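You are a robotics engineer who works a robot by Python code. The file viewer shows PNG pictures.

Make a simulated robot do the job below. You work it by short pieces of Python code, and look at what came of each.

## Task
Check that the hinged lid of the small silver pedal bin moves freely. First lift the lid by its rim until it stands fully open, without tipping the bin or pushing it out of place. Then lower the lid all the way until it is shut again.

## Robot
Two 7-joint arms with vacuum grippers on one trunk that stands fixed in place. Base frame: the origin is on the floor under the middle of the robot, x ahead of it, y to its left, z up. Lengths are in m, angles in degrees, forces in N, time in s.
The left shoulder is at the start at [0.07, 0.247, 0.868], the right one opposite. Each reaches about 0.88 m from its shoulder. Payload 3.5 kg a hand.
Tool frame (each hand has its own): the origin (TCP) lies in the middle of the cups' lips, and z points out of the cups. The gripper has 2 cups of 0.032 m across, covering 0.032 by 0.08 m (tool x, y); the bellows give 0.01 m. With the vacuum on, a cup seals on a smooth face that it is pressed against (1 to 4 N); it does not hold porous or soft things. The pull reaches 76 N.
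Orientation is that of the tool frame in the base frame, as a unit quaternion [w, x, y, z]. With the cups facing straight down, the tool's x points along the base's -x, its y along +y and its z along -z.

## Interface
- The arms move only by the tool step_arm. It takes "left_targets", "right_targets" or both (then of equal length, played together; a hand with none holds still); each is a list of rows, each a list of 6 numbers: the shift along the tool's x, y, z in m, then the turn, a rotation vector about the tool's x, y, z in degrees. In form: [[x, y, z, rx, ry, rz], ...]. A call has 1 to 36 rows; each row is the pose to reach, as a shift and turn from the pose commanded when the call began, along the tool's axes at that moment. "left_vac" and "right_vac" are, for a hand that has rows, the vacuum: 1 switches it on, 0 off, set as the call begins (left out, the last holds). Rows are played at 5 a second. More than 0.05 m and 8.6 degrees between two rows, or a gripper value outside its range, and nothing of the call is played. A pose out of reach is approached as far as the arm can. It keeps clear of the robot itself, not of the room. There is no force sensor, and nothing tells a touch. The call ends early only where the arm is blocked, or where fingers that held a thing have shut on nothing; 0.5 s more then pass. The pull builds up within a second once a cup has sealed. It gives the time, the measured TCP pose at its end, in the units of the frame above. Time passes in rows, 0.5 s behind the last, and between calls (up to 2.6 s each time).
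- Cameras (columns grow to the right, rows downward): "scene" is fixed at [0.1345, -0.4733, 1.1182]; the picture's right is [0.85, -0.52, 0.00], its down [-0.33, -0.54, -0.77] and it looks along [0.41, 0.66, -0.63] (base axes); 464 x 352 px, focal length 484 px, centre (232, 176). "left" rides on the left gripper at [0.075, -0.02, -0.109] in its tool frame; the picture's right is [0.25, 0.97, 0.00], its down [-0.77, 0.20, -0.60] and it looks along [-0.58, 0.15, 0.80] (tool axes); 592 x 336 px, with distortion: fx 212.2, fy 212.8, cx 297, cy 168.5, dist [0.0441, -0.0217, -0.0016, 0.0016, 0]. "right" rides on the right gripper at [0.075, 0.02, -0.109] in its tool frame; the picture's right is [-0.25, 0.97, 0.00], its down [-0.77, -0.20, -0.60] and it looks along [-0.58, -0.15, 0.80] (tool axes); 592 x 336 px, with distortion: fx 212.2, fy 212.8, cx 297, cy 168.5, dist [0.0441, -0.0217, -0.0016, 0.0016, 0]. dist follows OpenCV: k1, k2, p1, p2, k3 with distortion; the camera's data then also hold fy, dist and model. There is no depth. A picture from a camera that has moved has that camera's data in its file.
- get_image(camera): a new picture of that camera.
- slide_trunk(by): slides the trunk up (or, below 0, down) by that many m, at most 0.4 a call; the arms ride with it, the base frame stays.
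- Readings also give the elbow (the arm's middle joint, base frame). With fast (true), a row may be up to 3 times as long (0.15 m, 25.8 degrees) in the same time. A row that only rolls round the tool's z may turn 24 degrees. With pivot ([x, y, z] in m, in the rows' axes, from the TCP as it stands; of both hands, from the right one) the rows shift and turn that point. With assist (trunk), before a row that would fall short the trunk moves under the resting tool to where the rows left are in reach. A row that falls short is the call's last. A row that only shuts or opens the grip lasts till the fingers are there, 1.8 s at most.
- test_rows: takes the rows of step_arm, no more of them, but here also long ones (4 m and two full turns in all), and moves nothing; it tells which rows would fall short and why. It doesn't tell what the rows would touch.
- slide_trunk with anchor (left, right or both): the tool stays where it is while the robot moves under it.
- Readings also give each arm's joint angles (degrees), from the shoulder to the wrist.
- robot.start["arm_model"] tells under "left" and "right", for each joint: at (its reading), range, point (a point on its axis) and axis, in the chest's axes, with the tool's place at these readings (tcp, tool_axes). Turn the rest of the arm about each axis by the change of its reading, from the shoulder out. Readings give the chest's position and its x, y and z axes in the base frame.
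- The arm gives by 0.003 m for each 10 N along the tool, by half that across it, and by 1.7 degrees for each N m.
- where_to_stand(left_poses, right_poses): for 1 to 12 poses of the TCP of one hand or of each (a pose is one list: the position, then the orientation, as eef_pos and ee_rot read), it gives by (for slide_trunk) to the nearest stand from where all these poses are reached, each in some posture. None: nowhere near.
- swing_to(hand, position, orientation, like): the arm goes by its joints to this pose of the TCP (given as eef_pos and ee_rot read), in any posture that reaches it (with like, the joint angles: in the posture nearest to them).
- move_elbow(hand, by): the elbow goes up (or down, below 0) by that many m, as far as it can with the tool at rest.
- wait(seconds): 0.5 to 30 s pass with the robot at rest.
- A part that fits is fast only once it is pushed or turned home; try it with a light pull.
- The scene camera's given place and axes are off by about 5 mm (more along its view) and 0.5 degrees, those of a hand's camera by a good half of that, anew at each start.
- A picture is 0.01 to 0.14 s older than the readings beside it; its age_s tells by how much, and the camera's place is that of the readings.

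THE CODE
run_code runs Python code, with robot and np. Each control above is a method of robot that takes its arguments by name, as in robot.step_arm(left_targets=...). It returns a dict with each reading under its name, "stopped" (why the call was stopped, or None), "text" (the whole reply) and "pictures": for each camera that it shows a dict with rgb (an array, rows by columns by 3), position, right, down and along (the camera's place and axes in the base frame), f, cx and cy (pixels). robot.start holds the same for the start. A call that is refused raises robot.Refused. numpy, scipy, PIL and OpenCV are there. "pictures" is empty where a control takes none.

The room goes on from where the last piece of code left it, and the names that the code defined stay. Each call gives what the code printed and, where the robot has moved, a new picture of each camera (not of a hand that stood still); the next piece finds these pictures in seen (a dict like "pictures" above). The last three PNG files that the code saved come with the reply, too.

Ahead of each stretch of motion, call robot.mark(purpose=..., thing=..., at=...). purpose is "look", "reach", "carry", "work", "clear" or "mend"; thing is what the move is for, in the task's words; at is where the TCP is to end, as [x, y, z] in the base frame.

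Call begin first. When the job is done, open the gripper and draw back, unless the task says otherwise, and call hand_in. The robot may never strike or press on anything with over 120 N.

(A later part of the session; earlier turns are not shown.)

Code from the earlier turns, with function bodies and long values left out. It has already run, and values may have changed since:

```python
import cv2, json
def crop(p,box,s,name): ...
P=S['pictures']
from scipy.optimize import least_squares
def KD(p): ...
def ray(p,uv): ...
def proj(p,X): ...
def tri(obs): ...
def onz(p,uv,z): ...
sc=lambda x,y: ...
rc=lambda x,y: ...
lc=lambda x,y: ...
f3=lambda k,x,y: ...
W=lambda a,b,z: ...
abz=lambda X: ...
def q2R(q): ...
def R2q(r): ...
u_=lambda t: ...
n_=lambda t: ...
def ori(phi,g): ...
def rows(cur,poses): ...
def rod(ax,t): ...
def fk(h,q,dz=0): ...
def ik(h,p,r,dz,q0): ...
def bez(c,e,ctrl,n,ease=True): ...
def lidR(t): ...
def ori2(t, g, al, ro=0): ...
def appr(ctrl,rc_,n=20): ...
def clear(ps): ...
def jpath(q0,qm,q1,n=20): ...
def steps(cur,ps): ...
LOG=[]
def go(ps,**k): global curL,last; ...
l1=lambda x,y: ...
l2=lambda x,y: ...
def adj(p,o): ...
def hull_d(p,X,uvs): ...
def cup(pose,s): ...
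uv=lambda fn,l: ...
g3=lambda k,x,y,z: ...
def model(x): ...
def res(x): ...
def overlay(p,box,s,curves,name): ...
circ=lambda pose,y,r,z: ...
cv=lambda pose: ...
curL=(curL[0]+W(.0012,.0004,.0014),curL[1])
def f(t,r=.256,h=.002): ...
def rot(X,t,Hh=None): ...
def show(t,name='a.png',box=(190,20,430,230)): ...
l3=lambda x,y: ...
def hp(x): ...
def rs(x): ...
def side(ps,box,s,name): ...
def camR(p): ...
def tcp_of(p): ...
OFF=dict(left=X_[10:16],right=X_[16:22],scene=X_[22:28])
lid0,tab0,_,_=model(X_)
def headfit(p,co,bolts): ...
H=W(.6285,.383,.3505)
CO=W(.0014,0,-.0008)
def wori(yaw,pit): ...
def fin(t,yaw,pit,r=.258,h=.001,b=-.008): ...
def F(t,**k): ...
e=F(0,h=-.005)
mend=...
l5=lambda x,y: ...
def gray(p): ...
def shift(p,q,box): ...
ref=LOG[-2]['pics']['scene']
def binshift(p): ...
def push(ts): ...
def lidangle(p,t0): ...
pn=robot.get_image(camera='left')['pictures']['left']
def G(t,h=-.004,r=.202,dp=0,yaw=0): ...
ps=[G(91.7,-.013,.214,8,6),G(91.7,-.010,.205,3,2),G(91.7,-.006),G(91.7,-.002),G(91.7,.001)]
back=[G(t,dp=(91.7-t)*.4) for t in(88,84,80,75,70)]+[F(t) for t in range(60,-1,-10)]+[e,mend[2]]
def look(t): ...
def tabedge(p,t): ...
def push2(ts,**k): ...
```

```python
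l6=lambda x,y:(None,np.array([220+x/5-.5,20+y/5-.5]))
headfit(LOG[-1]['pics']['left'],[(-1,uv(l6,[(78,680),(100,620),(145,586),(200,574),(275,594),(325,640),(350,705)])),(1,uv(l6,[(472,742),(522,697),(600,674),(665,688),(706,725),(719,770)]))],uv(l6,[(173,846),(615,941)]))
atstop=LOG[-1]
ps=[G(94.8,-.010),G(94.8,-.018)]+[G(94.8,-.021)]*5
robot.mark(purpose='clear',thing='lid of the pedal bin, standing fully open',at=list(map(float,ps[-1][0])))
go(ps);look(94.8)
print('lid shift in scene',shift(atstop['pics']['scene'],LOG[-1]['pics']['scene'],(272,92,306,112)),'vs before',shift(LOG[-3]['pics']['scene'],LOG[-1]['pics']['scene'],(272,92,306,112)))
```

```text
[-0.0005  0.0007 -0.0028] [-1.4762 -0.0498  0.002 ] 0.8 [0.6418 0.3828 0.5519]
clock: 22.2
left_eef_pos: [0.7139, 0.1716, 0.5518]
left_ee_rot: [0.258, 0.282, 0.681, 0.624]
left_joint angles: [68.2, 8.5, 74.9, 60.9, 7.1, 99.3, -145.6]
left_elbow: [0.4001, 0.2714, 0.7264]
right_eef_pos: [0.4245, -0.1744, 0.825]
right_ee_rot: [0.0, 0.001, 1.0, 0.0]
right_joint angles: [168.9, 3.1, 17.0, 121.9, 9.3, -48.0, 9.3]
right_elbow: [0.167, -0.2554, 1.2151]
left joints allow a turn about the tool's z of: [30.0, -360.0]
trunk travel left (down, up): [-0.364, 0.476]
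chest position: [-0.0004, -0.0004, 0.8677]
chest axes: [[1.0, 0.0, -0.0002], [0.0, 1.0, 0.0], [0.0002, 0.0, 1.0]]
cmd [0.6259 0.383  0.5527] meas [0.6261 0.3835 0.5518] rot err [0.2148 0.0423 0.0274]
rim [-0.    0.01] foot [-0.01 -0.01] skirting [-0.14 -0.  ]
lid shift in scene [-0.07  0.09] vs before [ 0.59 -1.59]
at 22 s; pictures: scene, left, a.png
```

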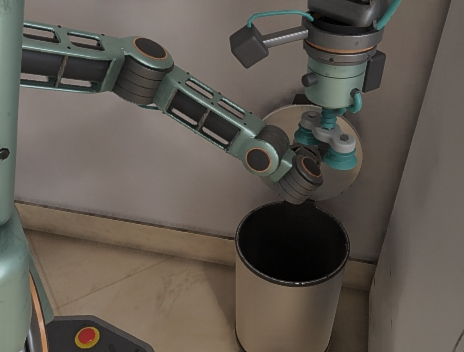

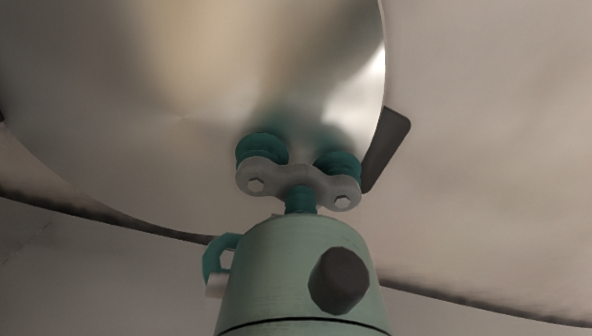

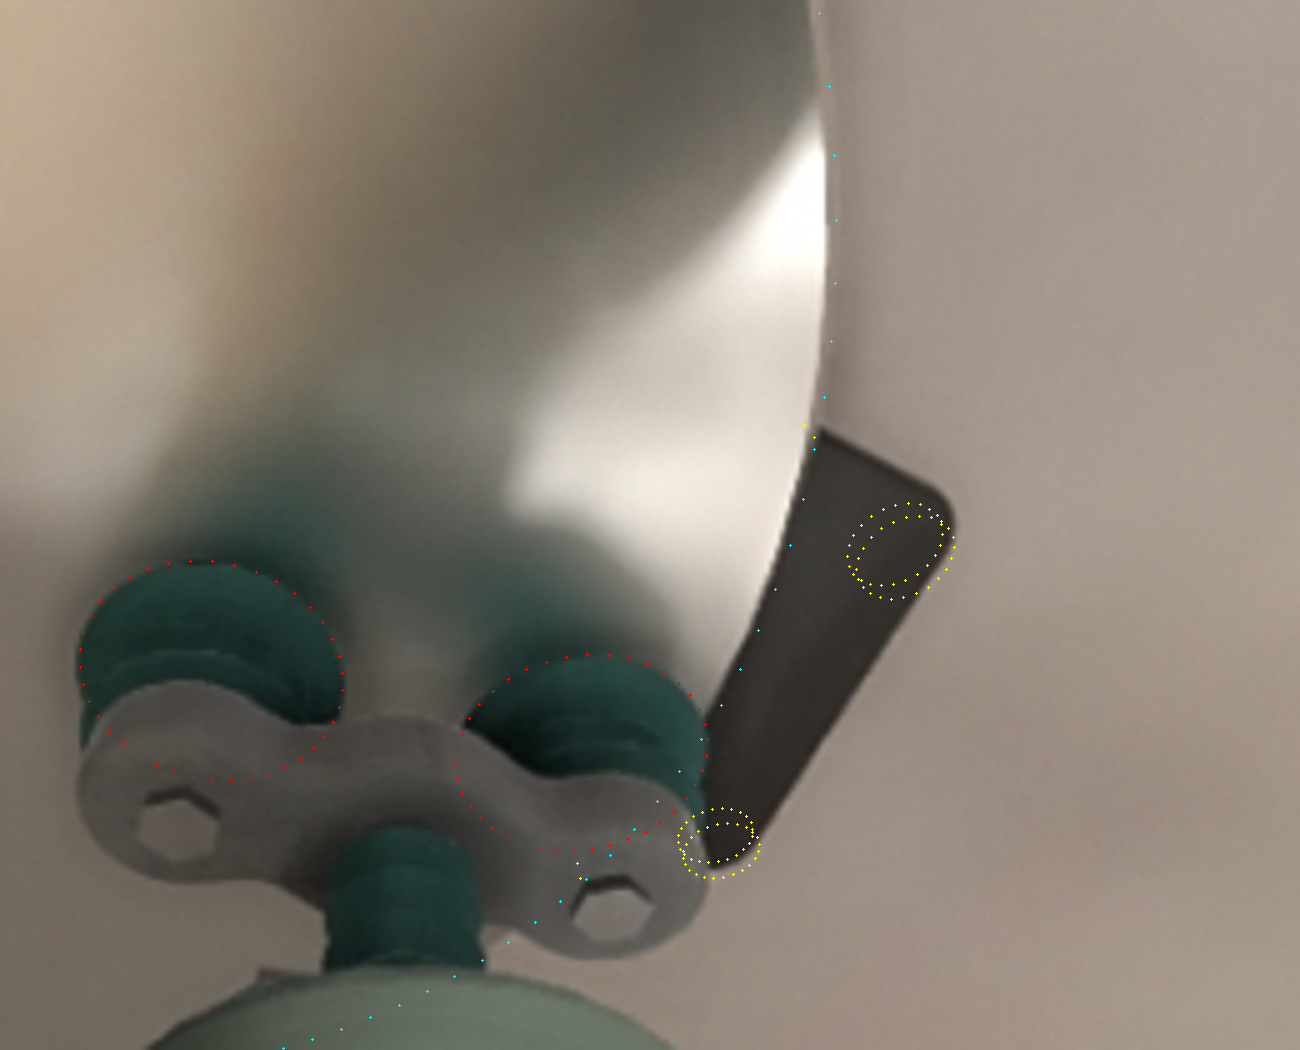

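```python
ps=[G(95,-.012),G(95,-.005),G(95,-.0005)]+[G(95,0)]*3
robot.mark(purpose='reach',thing='lid of the pedal bin',at=list(map(float,ps[-1][0])))
go(ps,left_vac=1)
ps=[G(t,h=hh,dp=(95-t)*.3) for t,hh in((94.5,-.003),(93,-.004),(90.5,-.004),(87.5,-.004),(85,-.004))]
robot.mark(purpose='work',thing='lid of the pedal bin',at=list(map(float,ps[-1][0])))
go(ps);look(85)
```

```text
clock: 23.5
left_eef_pos: [0.7274, 0.1842, 0.5511]
left_ee_rot: [0.262, 0.282, 0.677, 0.627]
left_joint angles: [68.6, 8.4, 73.8, 57.6, 7.1, 96.1, -144.9]
left_elbow: [0.4004, 0.2667, 0.731]
right_eef_pos: [0.4242, -0.1748, 0.8251]
right_ee_rot: [0.0, 0.001, 1.0, 0.0]
right_joint angles: [168.9, 3.1, 17.0, 121.8, 9.2, -48.0, 9.3]
right_elbow: [0.167, -0.2554, 1.2151]
left joints allow a turn about the tool's z of: [100.0, -360.0]
trunk travel left (down, up): [-0.364, 0.476]
chest position: [-0.0007, -0.0009, 0.8677]
chest axes: [[1.0, -0.0002, 0.0002], [0.0002, 1.0, 0.0006], [-0.0002, -0.0006, 1.0]]
cmd [0.6475 0.383  0.5509] meas [0.6446 0.3841 0.5511] rot err [-0.6349 -0.2915 -0.0405]
clock: 24.9
left_eef_pos: [0.7009, 0.1611, 0.5498]
left_ee_rot: [0.279, 0.261, 0.632, 0.675]
left_joint angles: [68.6, 4.5, 66.2, 57.1, 6.6, 103.9, -140.7]
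left_elbow: [0.3966, 0.2465, 0.7258]
right_eef_pos: [0.4251, -0.1725, 0.8257]
right_ee_rot: [-0.001, 0.001, 1.0, 0.0]
right_joint angles: [168.9, 3.1, 17.0, 121.9, 9.3, -48.0, 9.3]
right_elbow: [0.167, -0.2554, 1.2151]
left joints allow a turn about the tool's z of: [30.0, -360.0]
trunk travel left (down, up): [-0.364, 0.476]
chest position: [0.0007, -0.0001, 0.8686]
chest axes: [[1.0, 0.0004, -0.001], [-0.0004, 1.0, 0.0002], [0.001, -0.0001, 1.0]]
cmd [0.6083 0.383  0.5506] meas [0.6095 0.3817 0.5498] rot err [-1.7759  0.1033 -0.0123]
rim [-0.56 -0.47] foot [-0.48 -0.45] skirting [1.21 0.1 ]
at 25 s; pictures: scene, left, a.png
```

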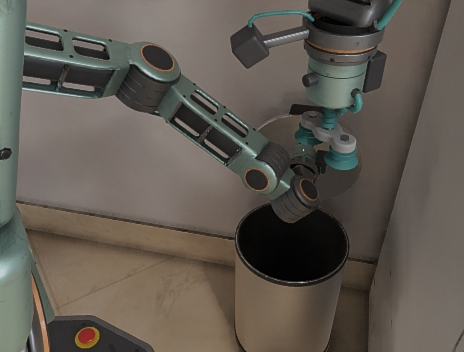

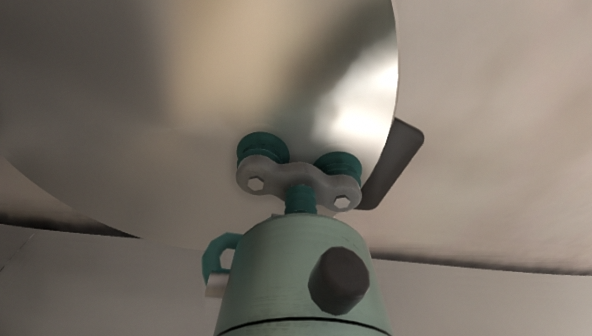

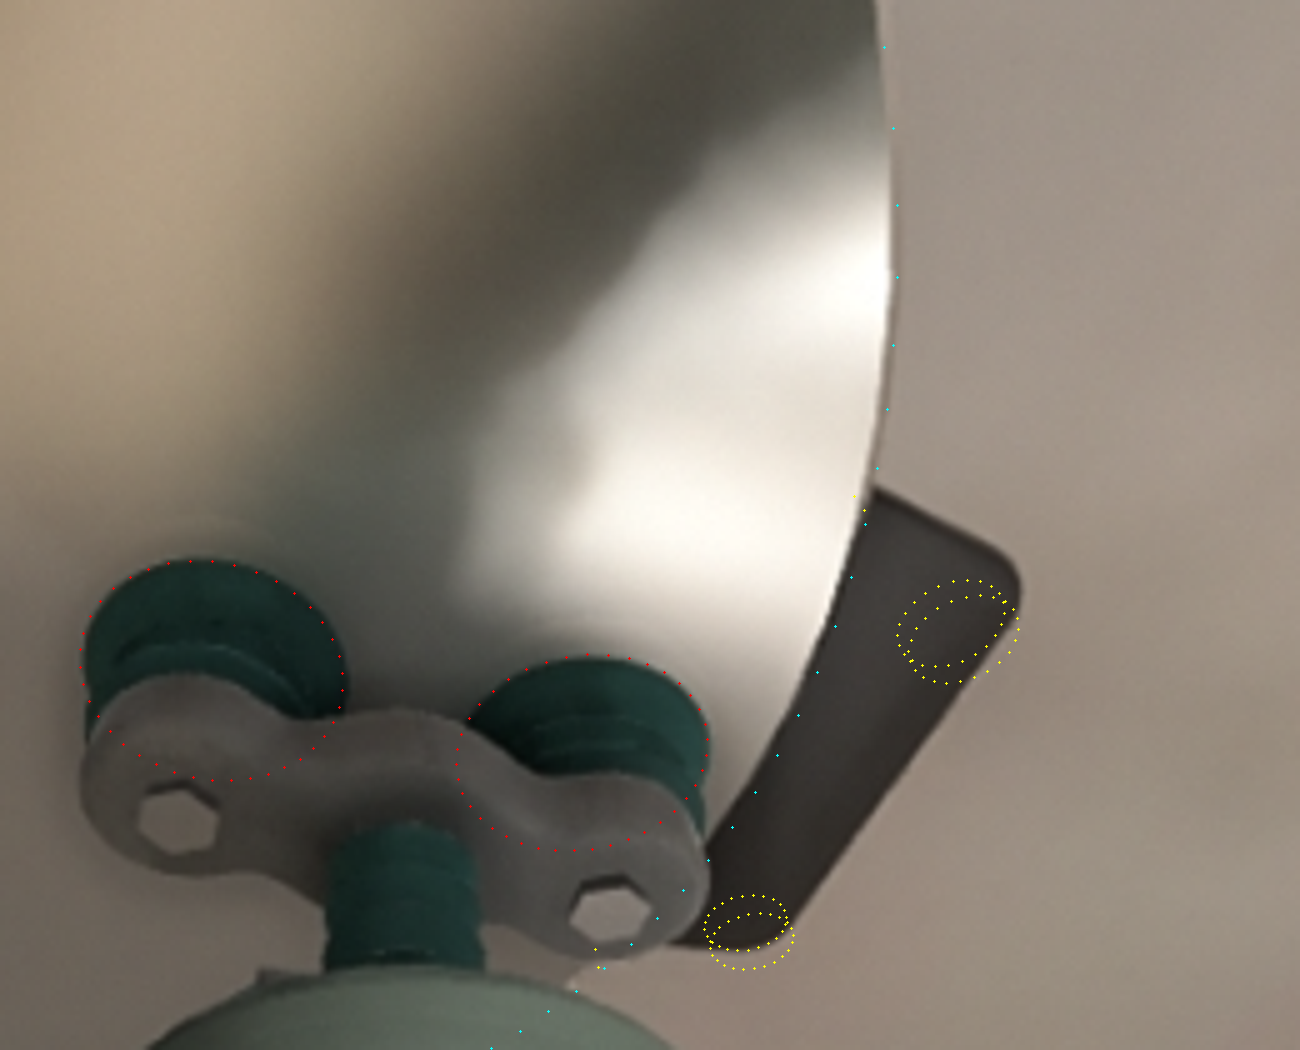

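```python
side([LOG[-3]['pics']['scene'],LOG[-1]['pics']['scene']],(130,160,400,352),3,'b.png')
binshift(LOG[-2]['pics']['scene'])
print(shift(ref,LOG[-1]['pics']['scene'],(352,240,400,300)),shift(ref,LOG[-1]['pics']['scene'],(60,200,220,300)))
for te in(78,74,70):
    ps=[G(t) for t in np.linspace(84,te,4)]
    print(te,robot.test_rows(left_targets=rows(curL,ps+[F(t) for t in range(60,-1,-10)]+[e,mend[2]]))['text'])
    q=np.array(last['left_joint angles']);print(ik('left',*ps[-1],0,q))
```

```text
rim [-0.16 -0.81] foot [-0.22 -0.34] skirting [-0.65 -0.02]
[-0.01 -0.03] [ 0.03 -0.01]
78 every row is in reach
(array([  67.4661,   -0.3056,   59.6978,   52.3826,    7.8778,  108.7649,
       -136.4137]), np.float64(0.0023939073927249266), np.float64(6.235138811719935))
74 every row is in reach
(array([  66.1845,   -2.9287,   56.9161,   49.0868,    9.0916,  110.9068,
       -134.0818]), np.float64(0.0019878373564491654), np.float64(4.09322049937785))
70 every row is in reach
(array([  64.0425,   -5.9938,   56.5007,   43.9405,   16.4128,  112.5523,
       -126.9634]), np.float64(0.005018018023415145), np.float64(2.447696886134324))
at 25 s; pictures: scene, b.png
```

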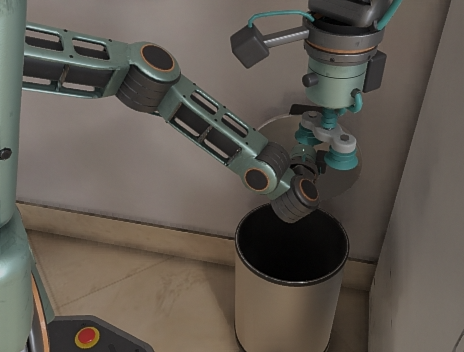

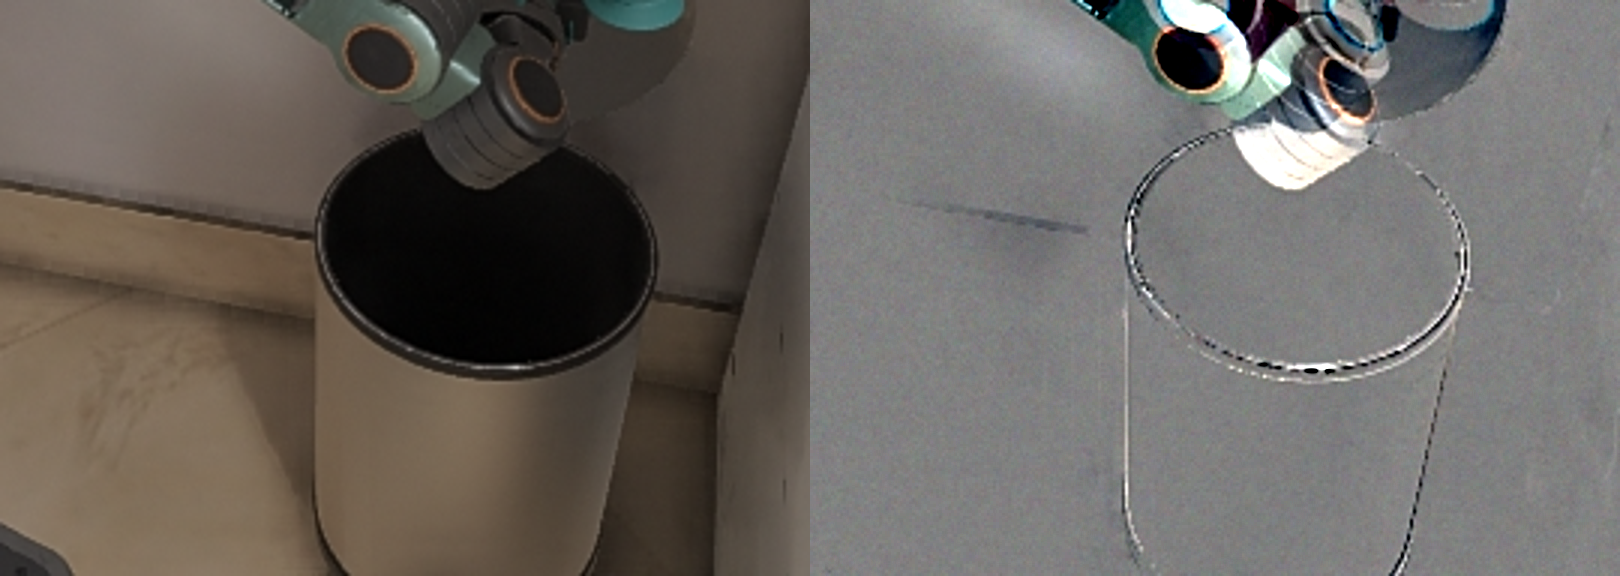

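```python
for te in(68,65,62,59,56):
    ps=[G(t) for t in np.linspace(84,te,8)]
    print(te,robot.test_rows(left_targets=rows(curL,ps+[F(t) for t in range(50,-1,-10)]+[e,mend[2]]))['text'])
    q=np.array(last['left_joint angles']);q,er,mg=ik('left',*ps[-1],0,q);print(q.round(),round(er,2),[abz(x).round(3) for x in fk('left',q)[2][3:6]])
```

```text
68 every row is in reach
[  63.   -8.   57.   40.   21.  113. -123.] 0.0 [array([0.385, 0.142, 0.692]), array([0.38 , 0.345, 0.532]), array([0.374, 0.383, 0.464])]
65 every row is in reach
[  61.  -10.   52.   37.   16.  114. -126.] 0.0 [array([0.372, 0.145, 0.683]), array([0.372, 0.341, 0.516]), array([0.369, 0.383, 0.451])]
62 every row is in reach
[  59.  -13.   49.   30.   17.  113. -124.] 0.0 [array([0.35 , 0.147, 0.671]), array([0.363, 0.343, 0.503]), array([0.364, 0.383, 0.437])]
59 left hand would fall short: row 9, 10, 11, 12, 14 (row 9: joint 5, 6 at its end (1 is at the shoulder); short by 0.042 m and 30.0 degrees; another posture of the arm reaches the last pose; with assist the robot looks for a place from which the rows are in reach)
[  55.  -16.   42.   24.    6.  112. -133.] 0.0 [array([0.329, 0.145, 0.656]), array([0.357, 0.334, 0.483]), array([0.36 , 0.383, 0.423])]
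56 left hand would fall short: row 8, 9, 10, 11, 12, 14 (row 8: the arm is stretched; short by 0.005 m and 2.0 degrees; another posture of the arm reaches the last pose; with assist the robot looks for a place from which the rows are in reach)
[  49.  -20.   36.   10.    0.  107. -138.] 3.04 [array([0.292, 0.136, 0.632]), array([0.347, 0.325, 0.465]), array([0.355, 0.38 , 0.411])]
at 25 s; pictures: scene
```

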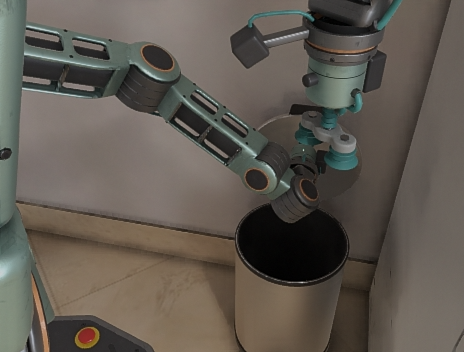

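```python
ps=[G(84,dp=.5)]+[G(t) for t in(81.5,78.5,75.5,72.5,69.5,67,65)]
tr=[fin(64.7,0,-21,r=.242,h=-.004,b=0),fin(64,2,-15,r=.243,h=-.004,b=0),fin(63,5,-9,r=.246,h=-.004,b=0),fin(61.5,9,-3,r=.249,h=-.003,b=-.001),fin(60,13,2,r=.252,h=-.002,b=-.002)]
rest=[fin(57,18,7,r=.255,h=-.001,b=-.003)]+[F(t) for t in(53,45,37,29,21,13,6,0)]+[e,mend[2]]
t=robot.test_rows(left_targets=rows(curL,ps+tr+rest))['text'];print(t,steps(curL,ps+tr))
if 'every row' in t:
    robot.mark(purpose='work',thing='lid of the pedal bin',at=list(map(float,tr[-1][0])))
    go(ps);binshift(LOG[-1]['pics']['scene'])
    if last['stopped'] is None:
        go([ps[-1]]*4+tr,left_vac=0)
    look(60)
```

```text
every row is in reach (np.float64(0.010759399259160946), np.float64(7.21008838388945))
clock: 27.0
left_eef_pos: [0.6532, 0.113, 0.5292]
left_ee_rot: [0.325, 0.203, 0.49, 0.783]
left_joint angles: [60.9, -10.2, 47.6, 36.3, 6.8, 113.4, -133.1]
left_elbow: [0.3649, 0.1645, 0.6825]
right_eef_pos: [0.4249, -0.1724, 0.8258]
right_ee_rot: [0.0, 0.001, 1.0, 0.0]
right_joint angles: [168.9, 3.1, 17.0, 121.9, 9.3, -48.0, 9.3]
right_elbow: [0.167, -0.2554, 1.2151]
left joints allow a turn about the tool's z of: [20.0, -310.0]
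trunk travel left (down, up): [-0.364, 0.476]
chest position: [0.0005, -0.0, 0.8687]
chest axes: [[1.0, 0.0001, -0.0007], [-0.0001, 1.0, -0.0001], [0.0007, 0.0001, 1.0]]
cmd [0.5409 0.383  0.5311] meas [0.5418 0.382  0.5292] rot err [-0.9378 -0.0413 -0.0579]
rim [-0.32 -0.47] foot [-0.26 -0.44] skirting [0.75 0.05]
clock: 29.5
left_eef_pos: [0.6281, 0.0805, 0.5279]
left_ee_rot: [0.337, 0.348, 0.63, 0.607]
left_joint angles: [68.2, 4.5, 63.6, 75.8, 7.8, 108.8, -137.8]
left_elbow: [0.3998, 0.2467, 0.7229]
right_eef_pos: [0.4241, -0.1731, 0.8256]
right_ee_rot: [0.0, 0.001, 1.0, 0.0]
right_joint angles: [168.8, 3.1, 17.0, 121.8, 9.2, -48.0, 9.3]
right_elbow: [0.167, -0.2554, 1.2151]
left joints allow a turn about the tool's z of: [20.0, -290.0]
trunk travel left (down, up): [-0.364, 0.476]
chest position: [-0.0001, 0.0005, 0.8694]
chest axes: [[1.0, 0.0, -0.0002], [0.0, 1.0, 0.0], [0.0002, 0.0, 1.0]]
cmd [0.4996 0.3861 0.5279] meas [0.5011 0.3872 0.5279] rot err [ 0.0622  0.046  -0.1248]
rim [-0.34 -0.41] foot [-0.24 -0.42] skirting [-0.2  -0.01]
at 29 s; pictures: scene, left, a.png
```

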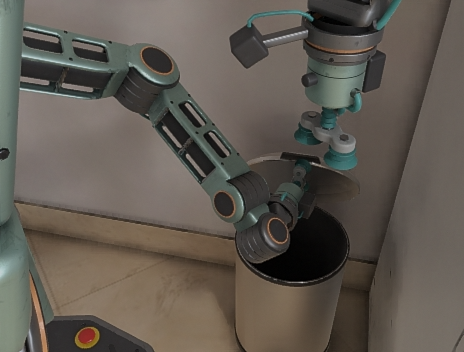

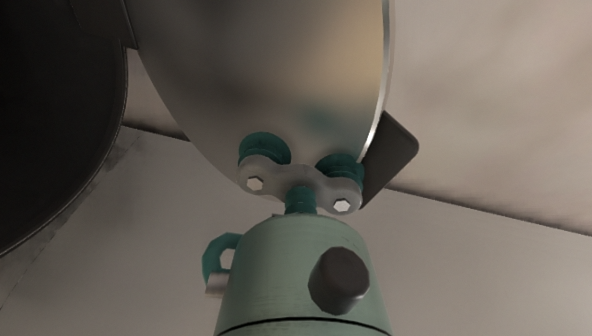

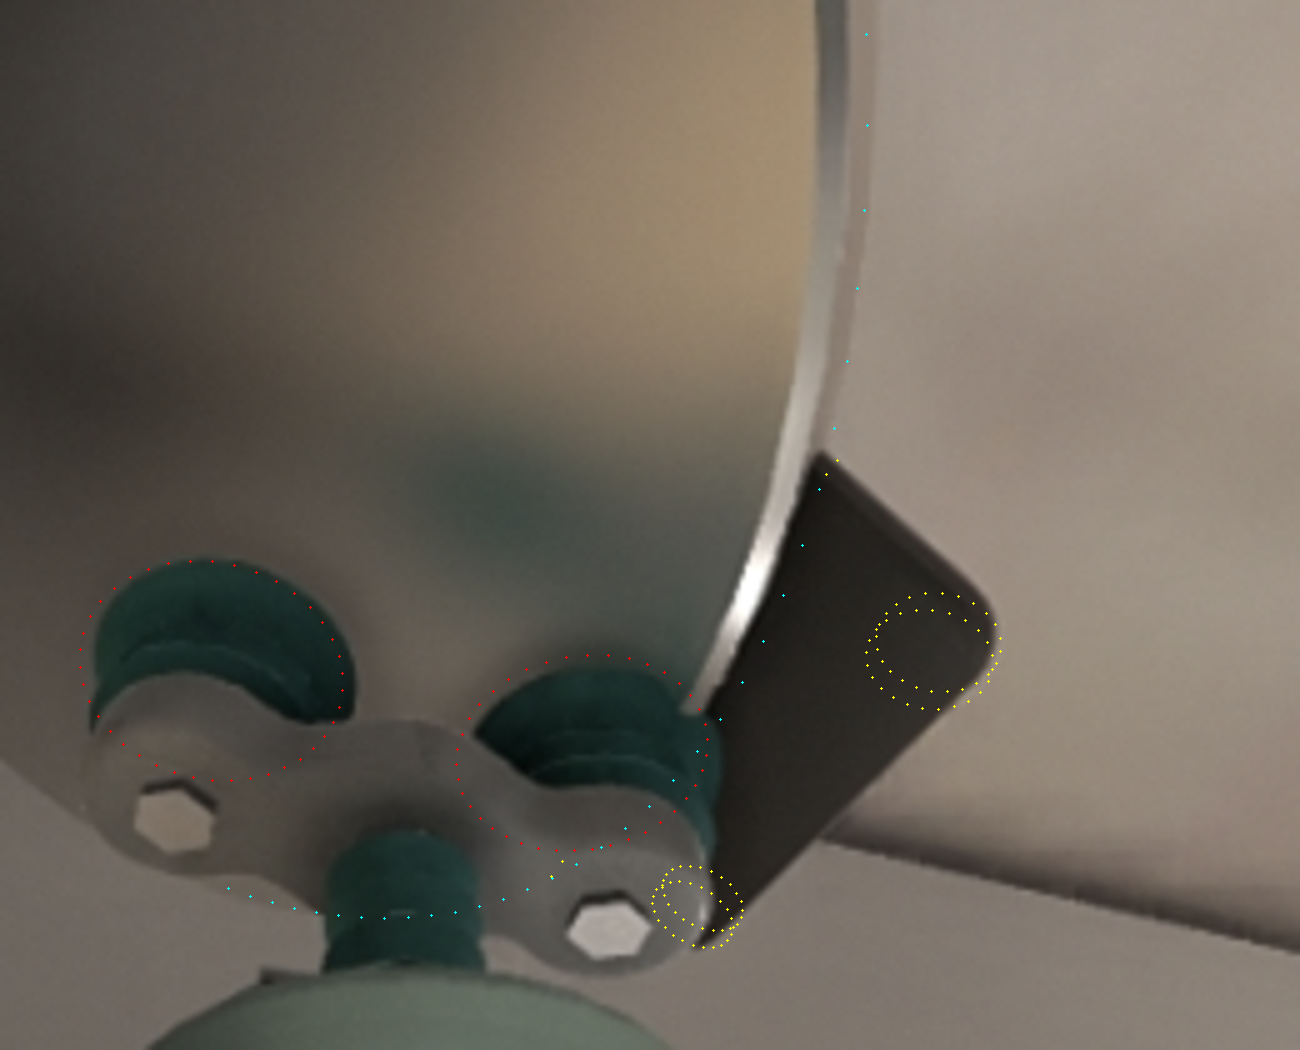

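```python
H=H+W(.001,-.0005,0)
e=F(0,h=-.007)
ps=[fin(57.5,18,7,r=.255,h=-.001,b=-.003)]+[F(t) for t in(54,50,45,40,35,30,25,20,15.5,11.5,8,5,3,1.5,0)]+[e]
t=robot.test_rows(left_targets=rows(curL,ps))['text'];print(t,steps(curL,ps))
if 'every row' in t:
    robot.mark(purpose='work',thing='lid of the pedal bin',at=list(map(float,e[0])))
    go(ps)
    LOG[-1]['meas']=tcp_of(LOG[-1]['pics']['left']);show(0,box=(220,20,480,230))
    side([P['scene'],LOG[-1]['pics']['scene']],(210,180,380,352),5,'b.png')
```

```text
every row is in reach (np.float64(0.02251548761936299), np.float64(7.3068022460626905))
clock: 33.3
left_eef_pos: [0.5181, 0.0011, 0.3028]
left_ee_rot: [0.454, 0.54, 0.542, 0.456]
left_joint angles: [52.4, -13.2, 23.9, 55.2, -1.3, 85.8, -118.3]
left_elbow: [0.3269, 0.1507, 0.6363]
right_eef_pos: [0.4241, -0.1731, 0.8258]
right_ee_rot: [0.0, 0.001, 1.0, 0.0]
right_joint angles: [168.9, 3.1, 17.0, 121.8, 9.3, -48.1, 9.3]
right_elbow: [0.169, -0.2573, 1.2108]
left joints allow a turn about the tool's z of: [70.0, -240.0]
trunk travel left (down, up): [-0.364, 0.476]
chest position: [0.0008, -0.0, 0.8684]
chest axes: [[1.0, 0.0, -0.0001], [0.0, 1.0, 0.0001], [0.0001, -0.0001, 1.0]]
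cmd [0.368  0.3656 0.3033] meas [0.3671 0.3656 0.3028] rot err [-0.13    0.2284 -0.02  ]
at 33 s; pictures: scene, left, a.png, b.png
```

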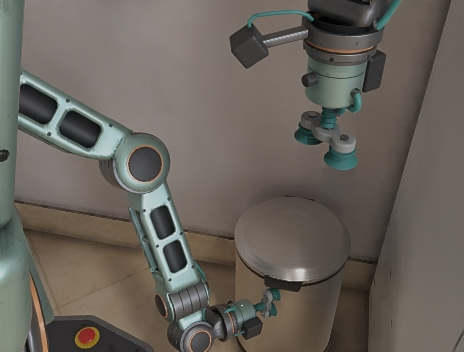

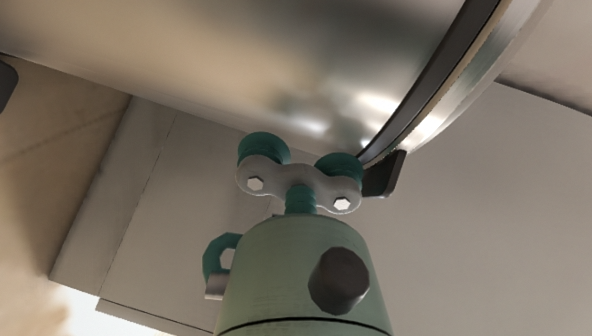

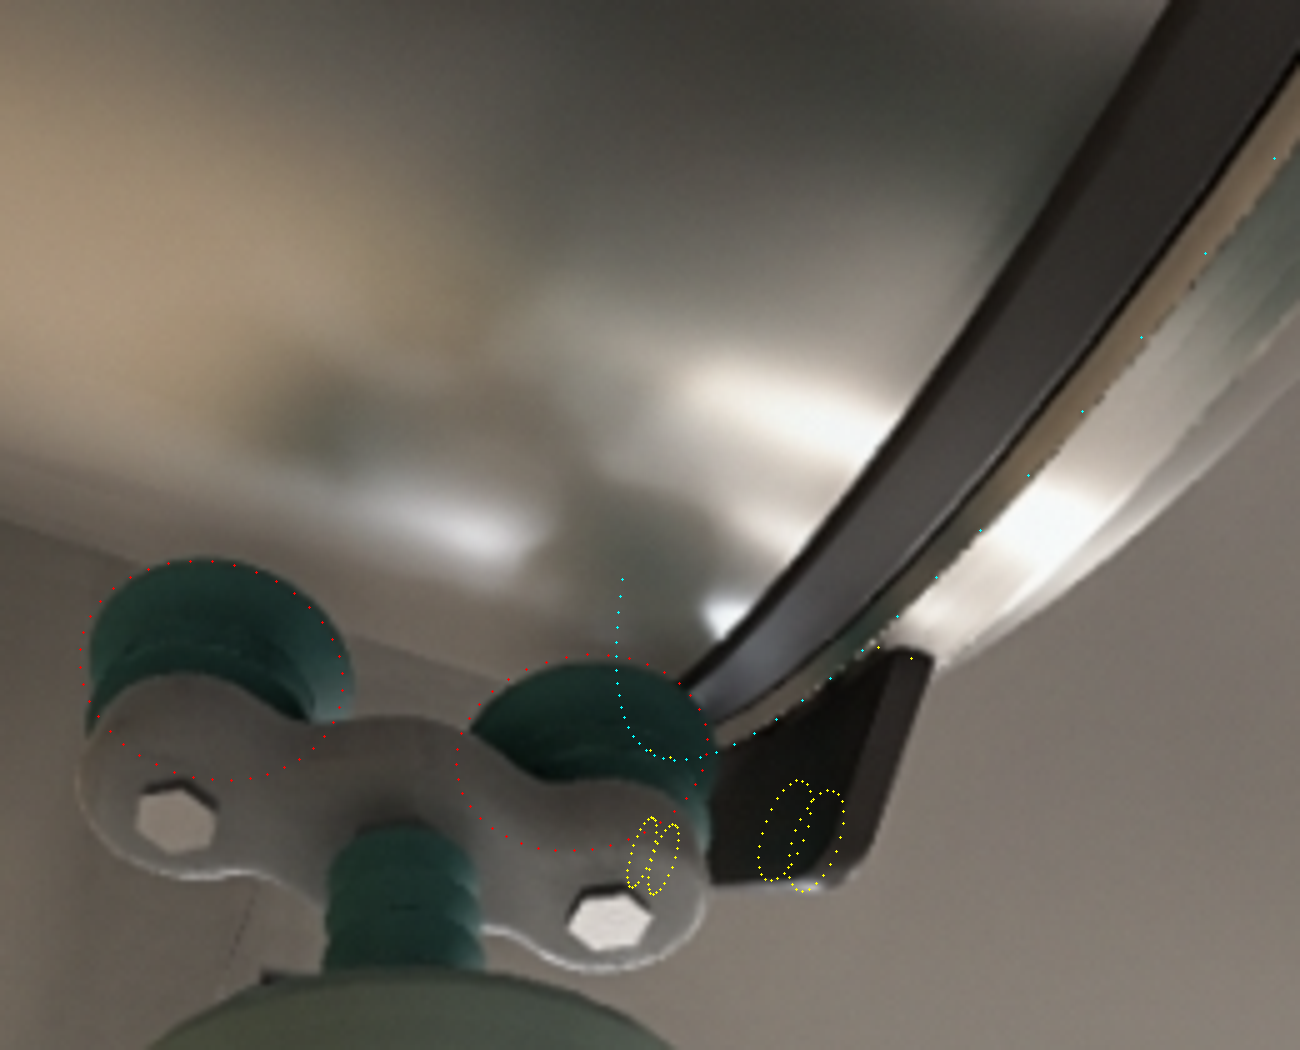

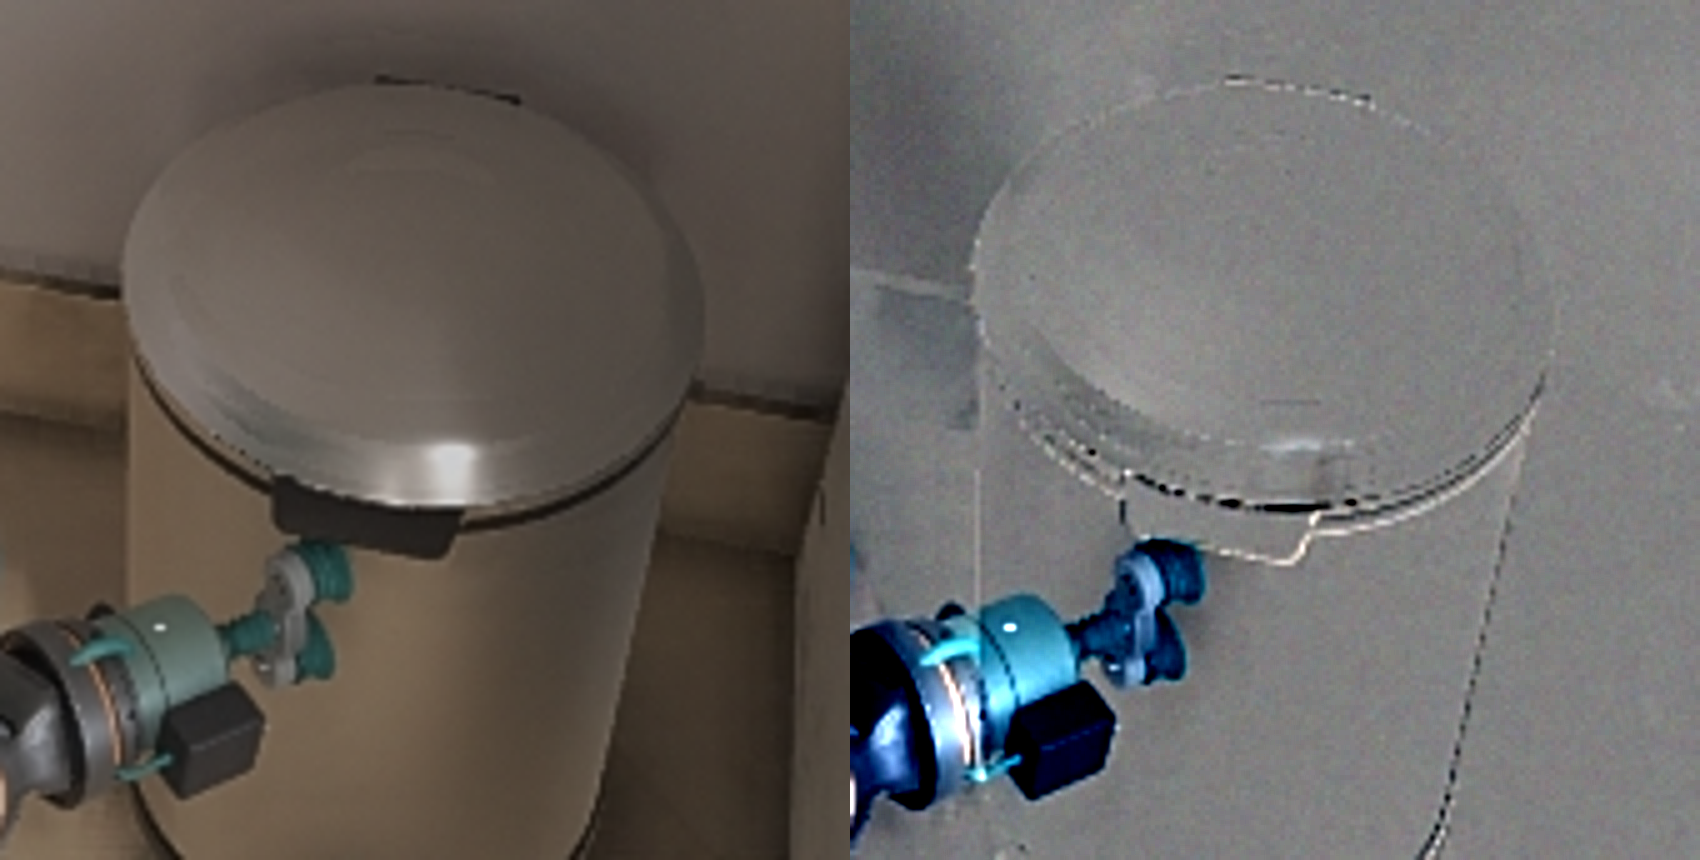

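```python
ps=[(W(.358,.358,.3035),wori(45,10)),(W(.342,.346,.307),wori(46,11)),(W(.326,.336,.320),wori(47,14)),(W(.314,.328,.345),wori(47,19)),(W(.307,.322,.380),wori(47,25)),(W(.303,.317,.418),wori(46,31)),(W(.301,.313,.452),wori(45,37)),(W(.300,.310,.475),wori(45,41))]
t=robot.test_rows(left_targets=rows(curL,ps))['text'];print(t,steps(curL,ps),clear(ps[2:]),clear(ps[-1:]))
if 'every row' in t:
    robot.mark(purpose='clear',thing='pedal bin',at=list(map(float,ps[-1][0])))
    go(ps)
    side([P['scene'],LOG[-1]['pics']['scene']],(210,180,380,352),5,'b.png')
    print(shift(P['scene'],LOG[-1]['pics']['scene'],(275,255,356,298)),shift(P['scene'],LOG[-1]['pics']['scene'],(228,315,340,350)))
```

```text
every row is in reach (np.float64(0.038535697735995376), np.float64(6.082687397527067)) 0.0179631309364951 0.12128480193932632
clock: 35.3
left_eef_pos: [0.4322, -0.0103, 0.477]
left_ee_rot: [0.291, 0.644, 0.645, 0.291]
left_joint angles: [50.0, 16.5, 81.4, 113.7, 8.9, 97.3, -162.9]
left_elbow: [0.3372, 0.3236, 0.6385]
right_eef_pos: [0.4241, -0.173, 0.8258]
right_ee_rot: [0.0, 0.001, 1.0, 0.0]
right_joint angles: [168.9, 3.1, 17.0, 121.8, 9.2, -48.1, 9.3]
right_elbow: [0.169, -0.2573, 1.2108]
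left joints allow a turn about the tool's z of: [20.0, -320.0]
trunk travel left (down, up): [-0.364, 0.476]
chest position: [0.0007, 0.0001, 0.8687]
chest axes: [[1.0, -0.0001, 0.0], [0.0001, 1.0, -0.0001], [0.0, 0.0001, 1.0]]
cmd [0.3   0.31  0.475] meas [0.2983 0.3129 0.477 ] rot err [ 0.4004  0.0336 -0.0737]
[-0.36 -0.41] [-0.22 -0.44]
at 35 s; pictures: scene, left, b.png
```

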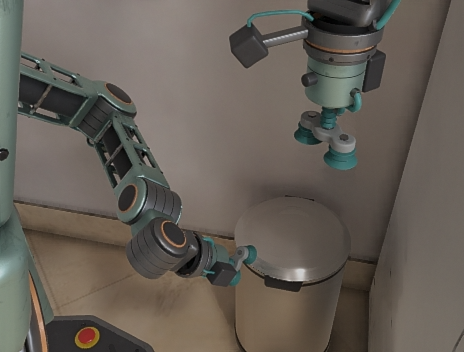

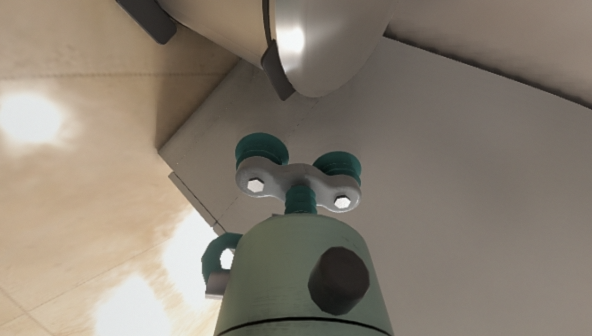

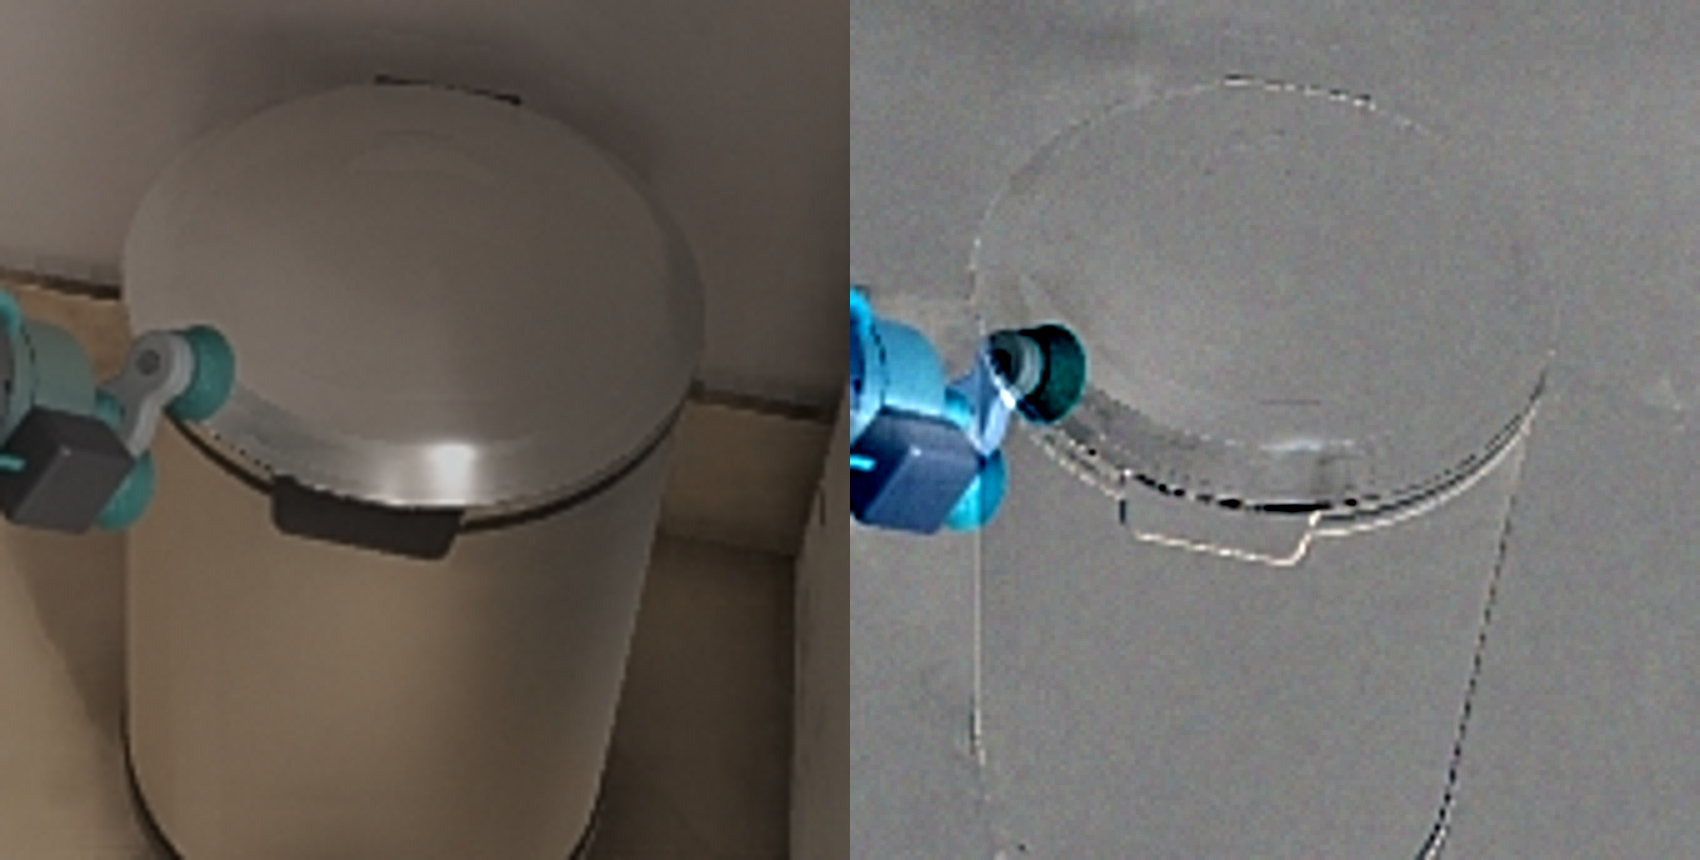

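Request:
hand_in()

```text
Handed in.
```

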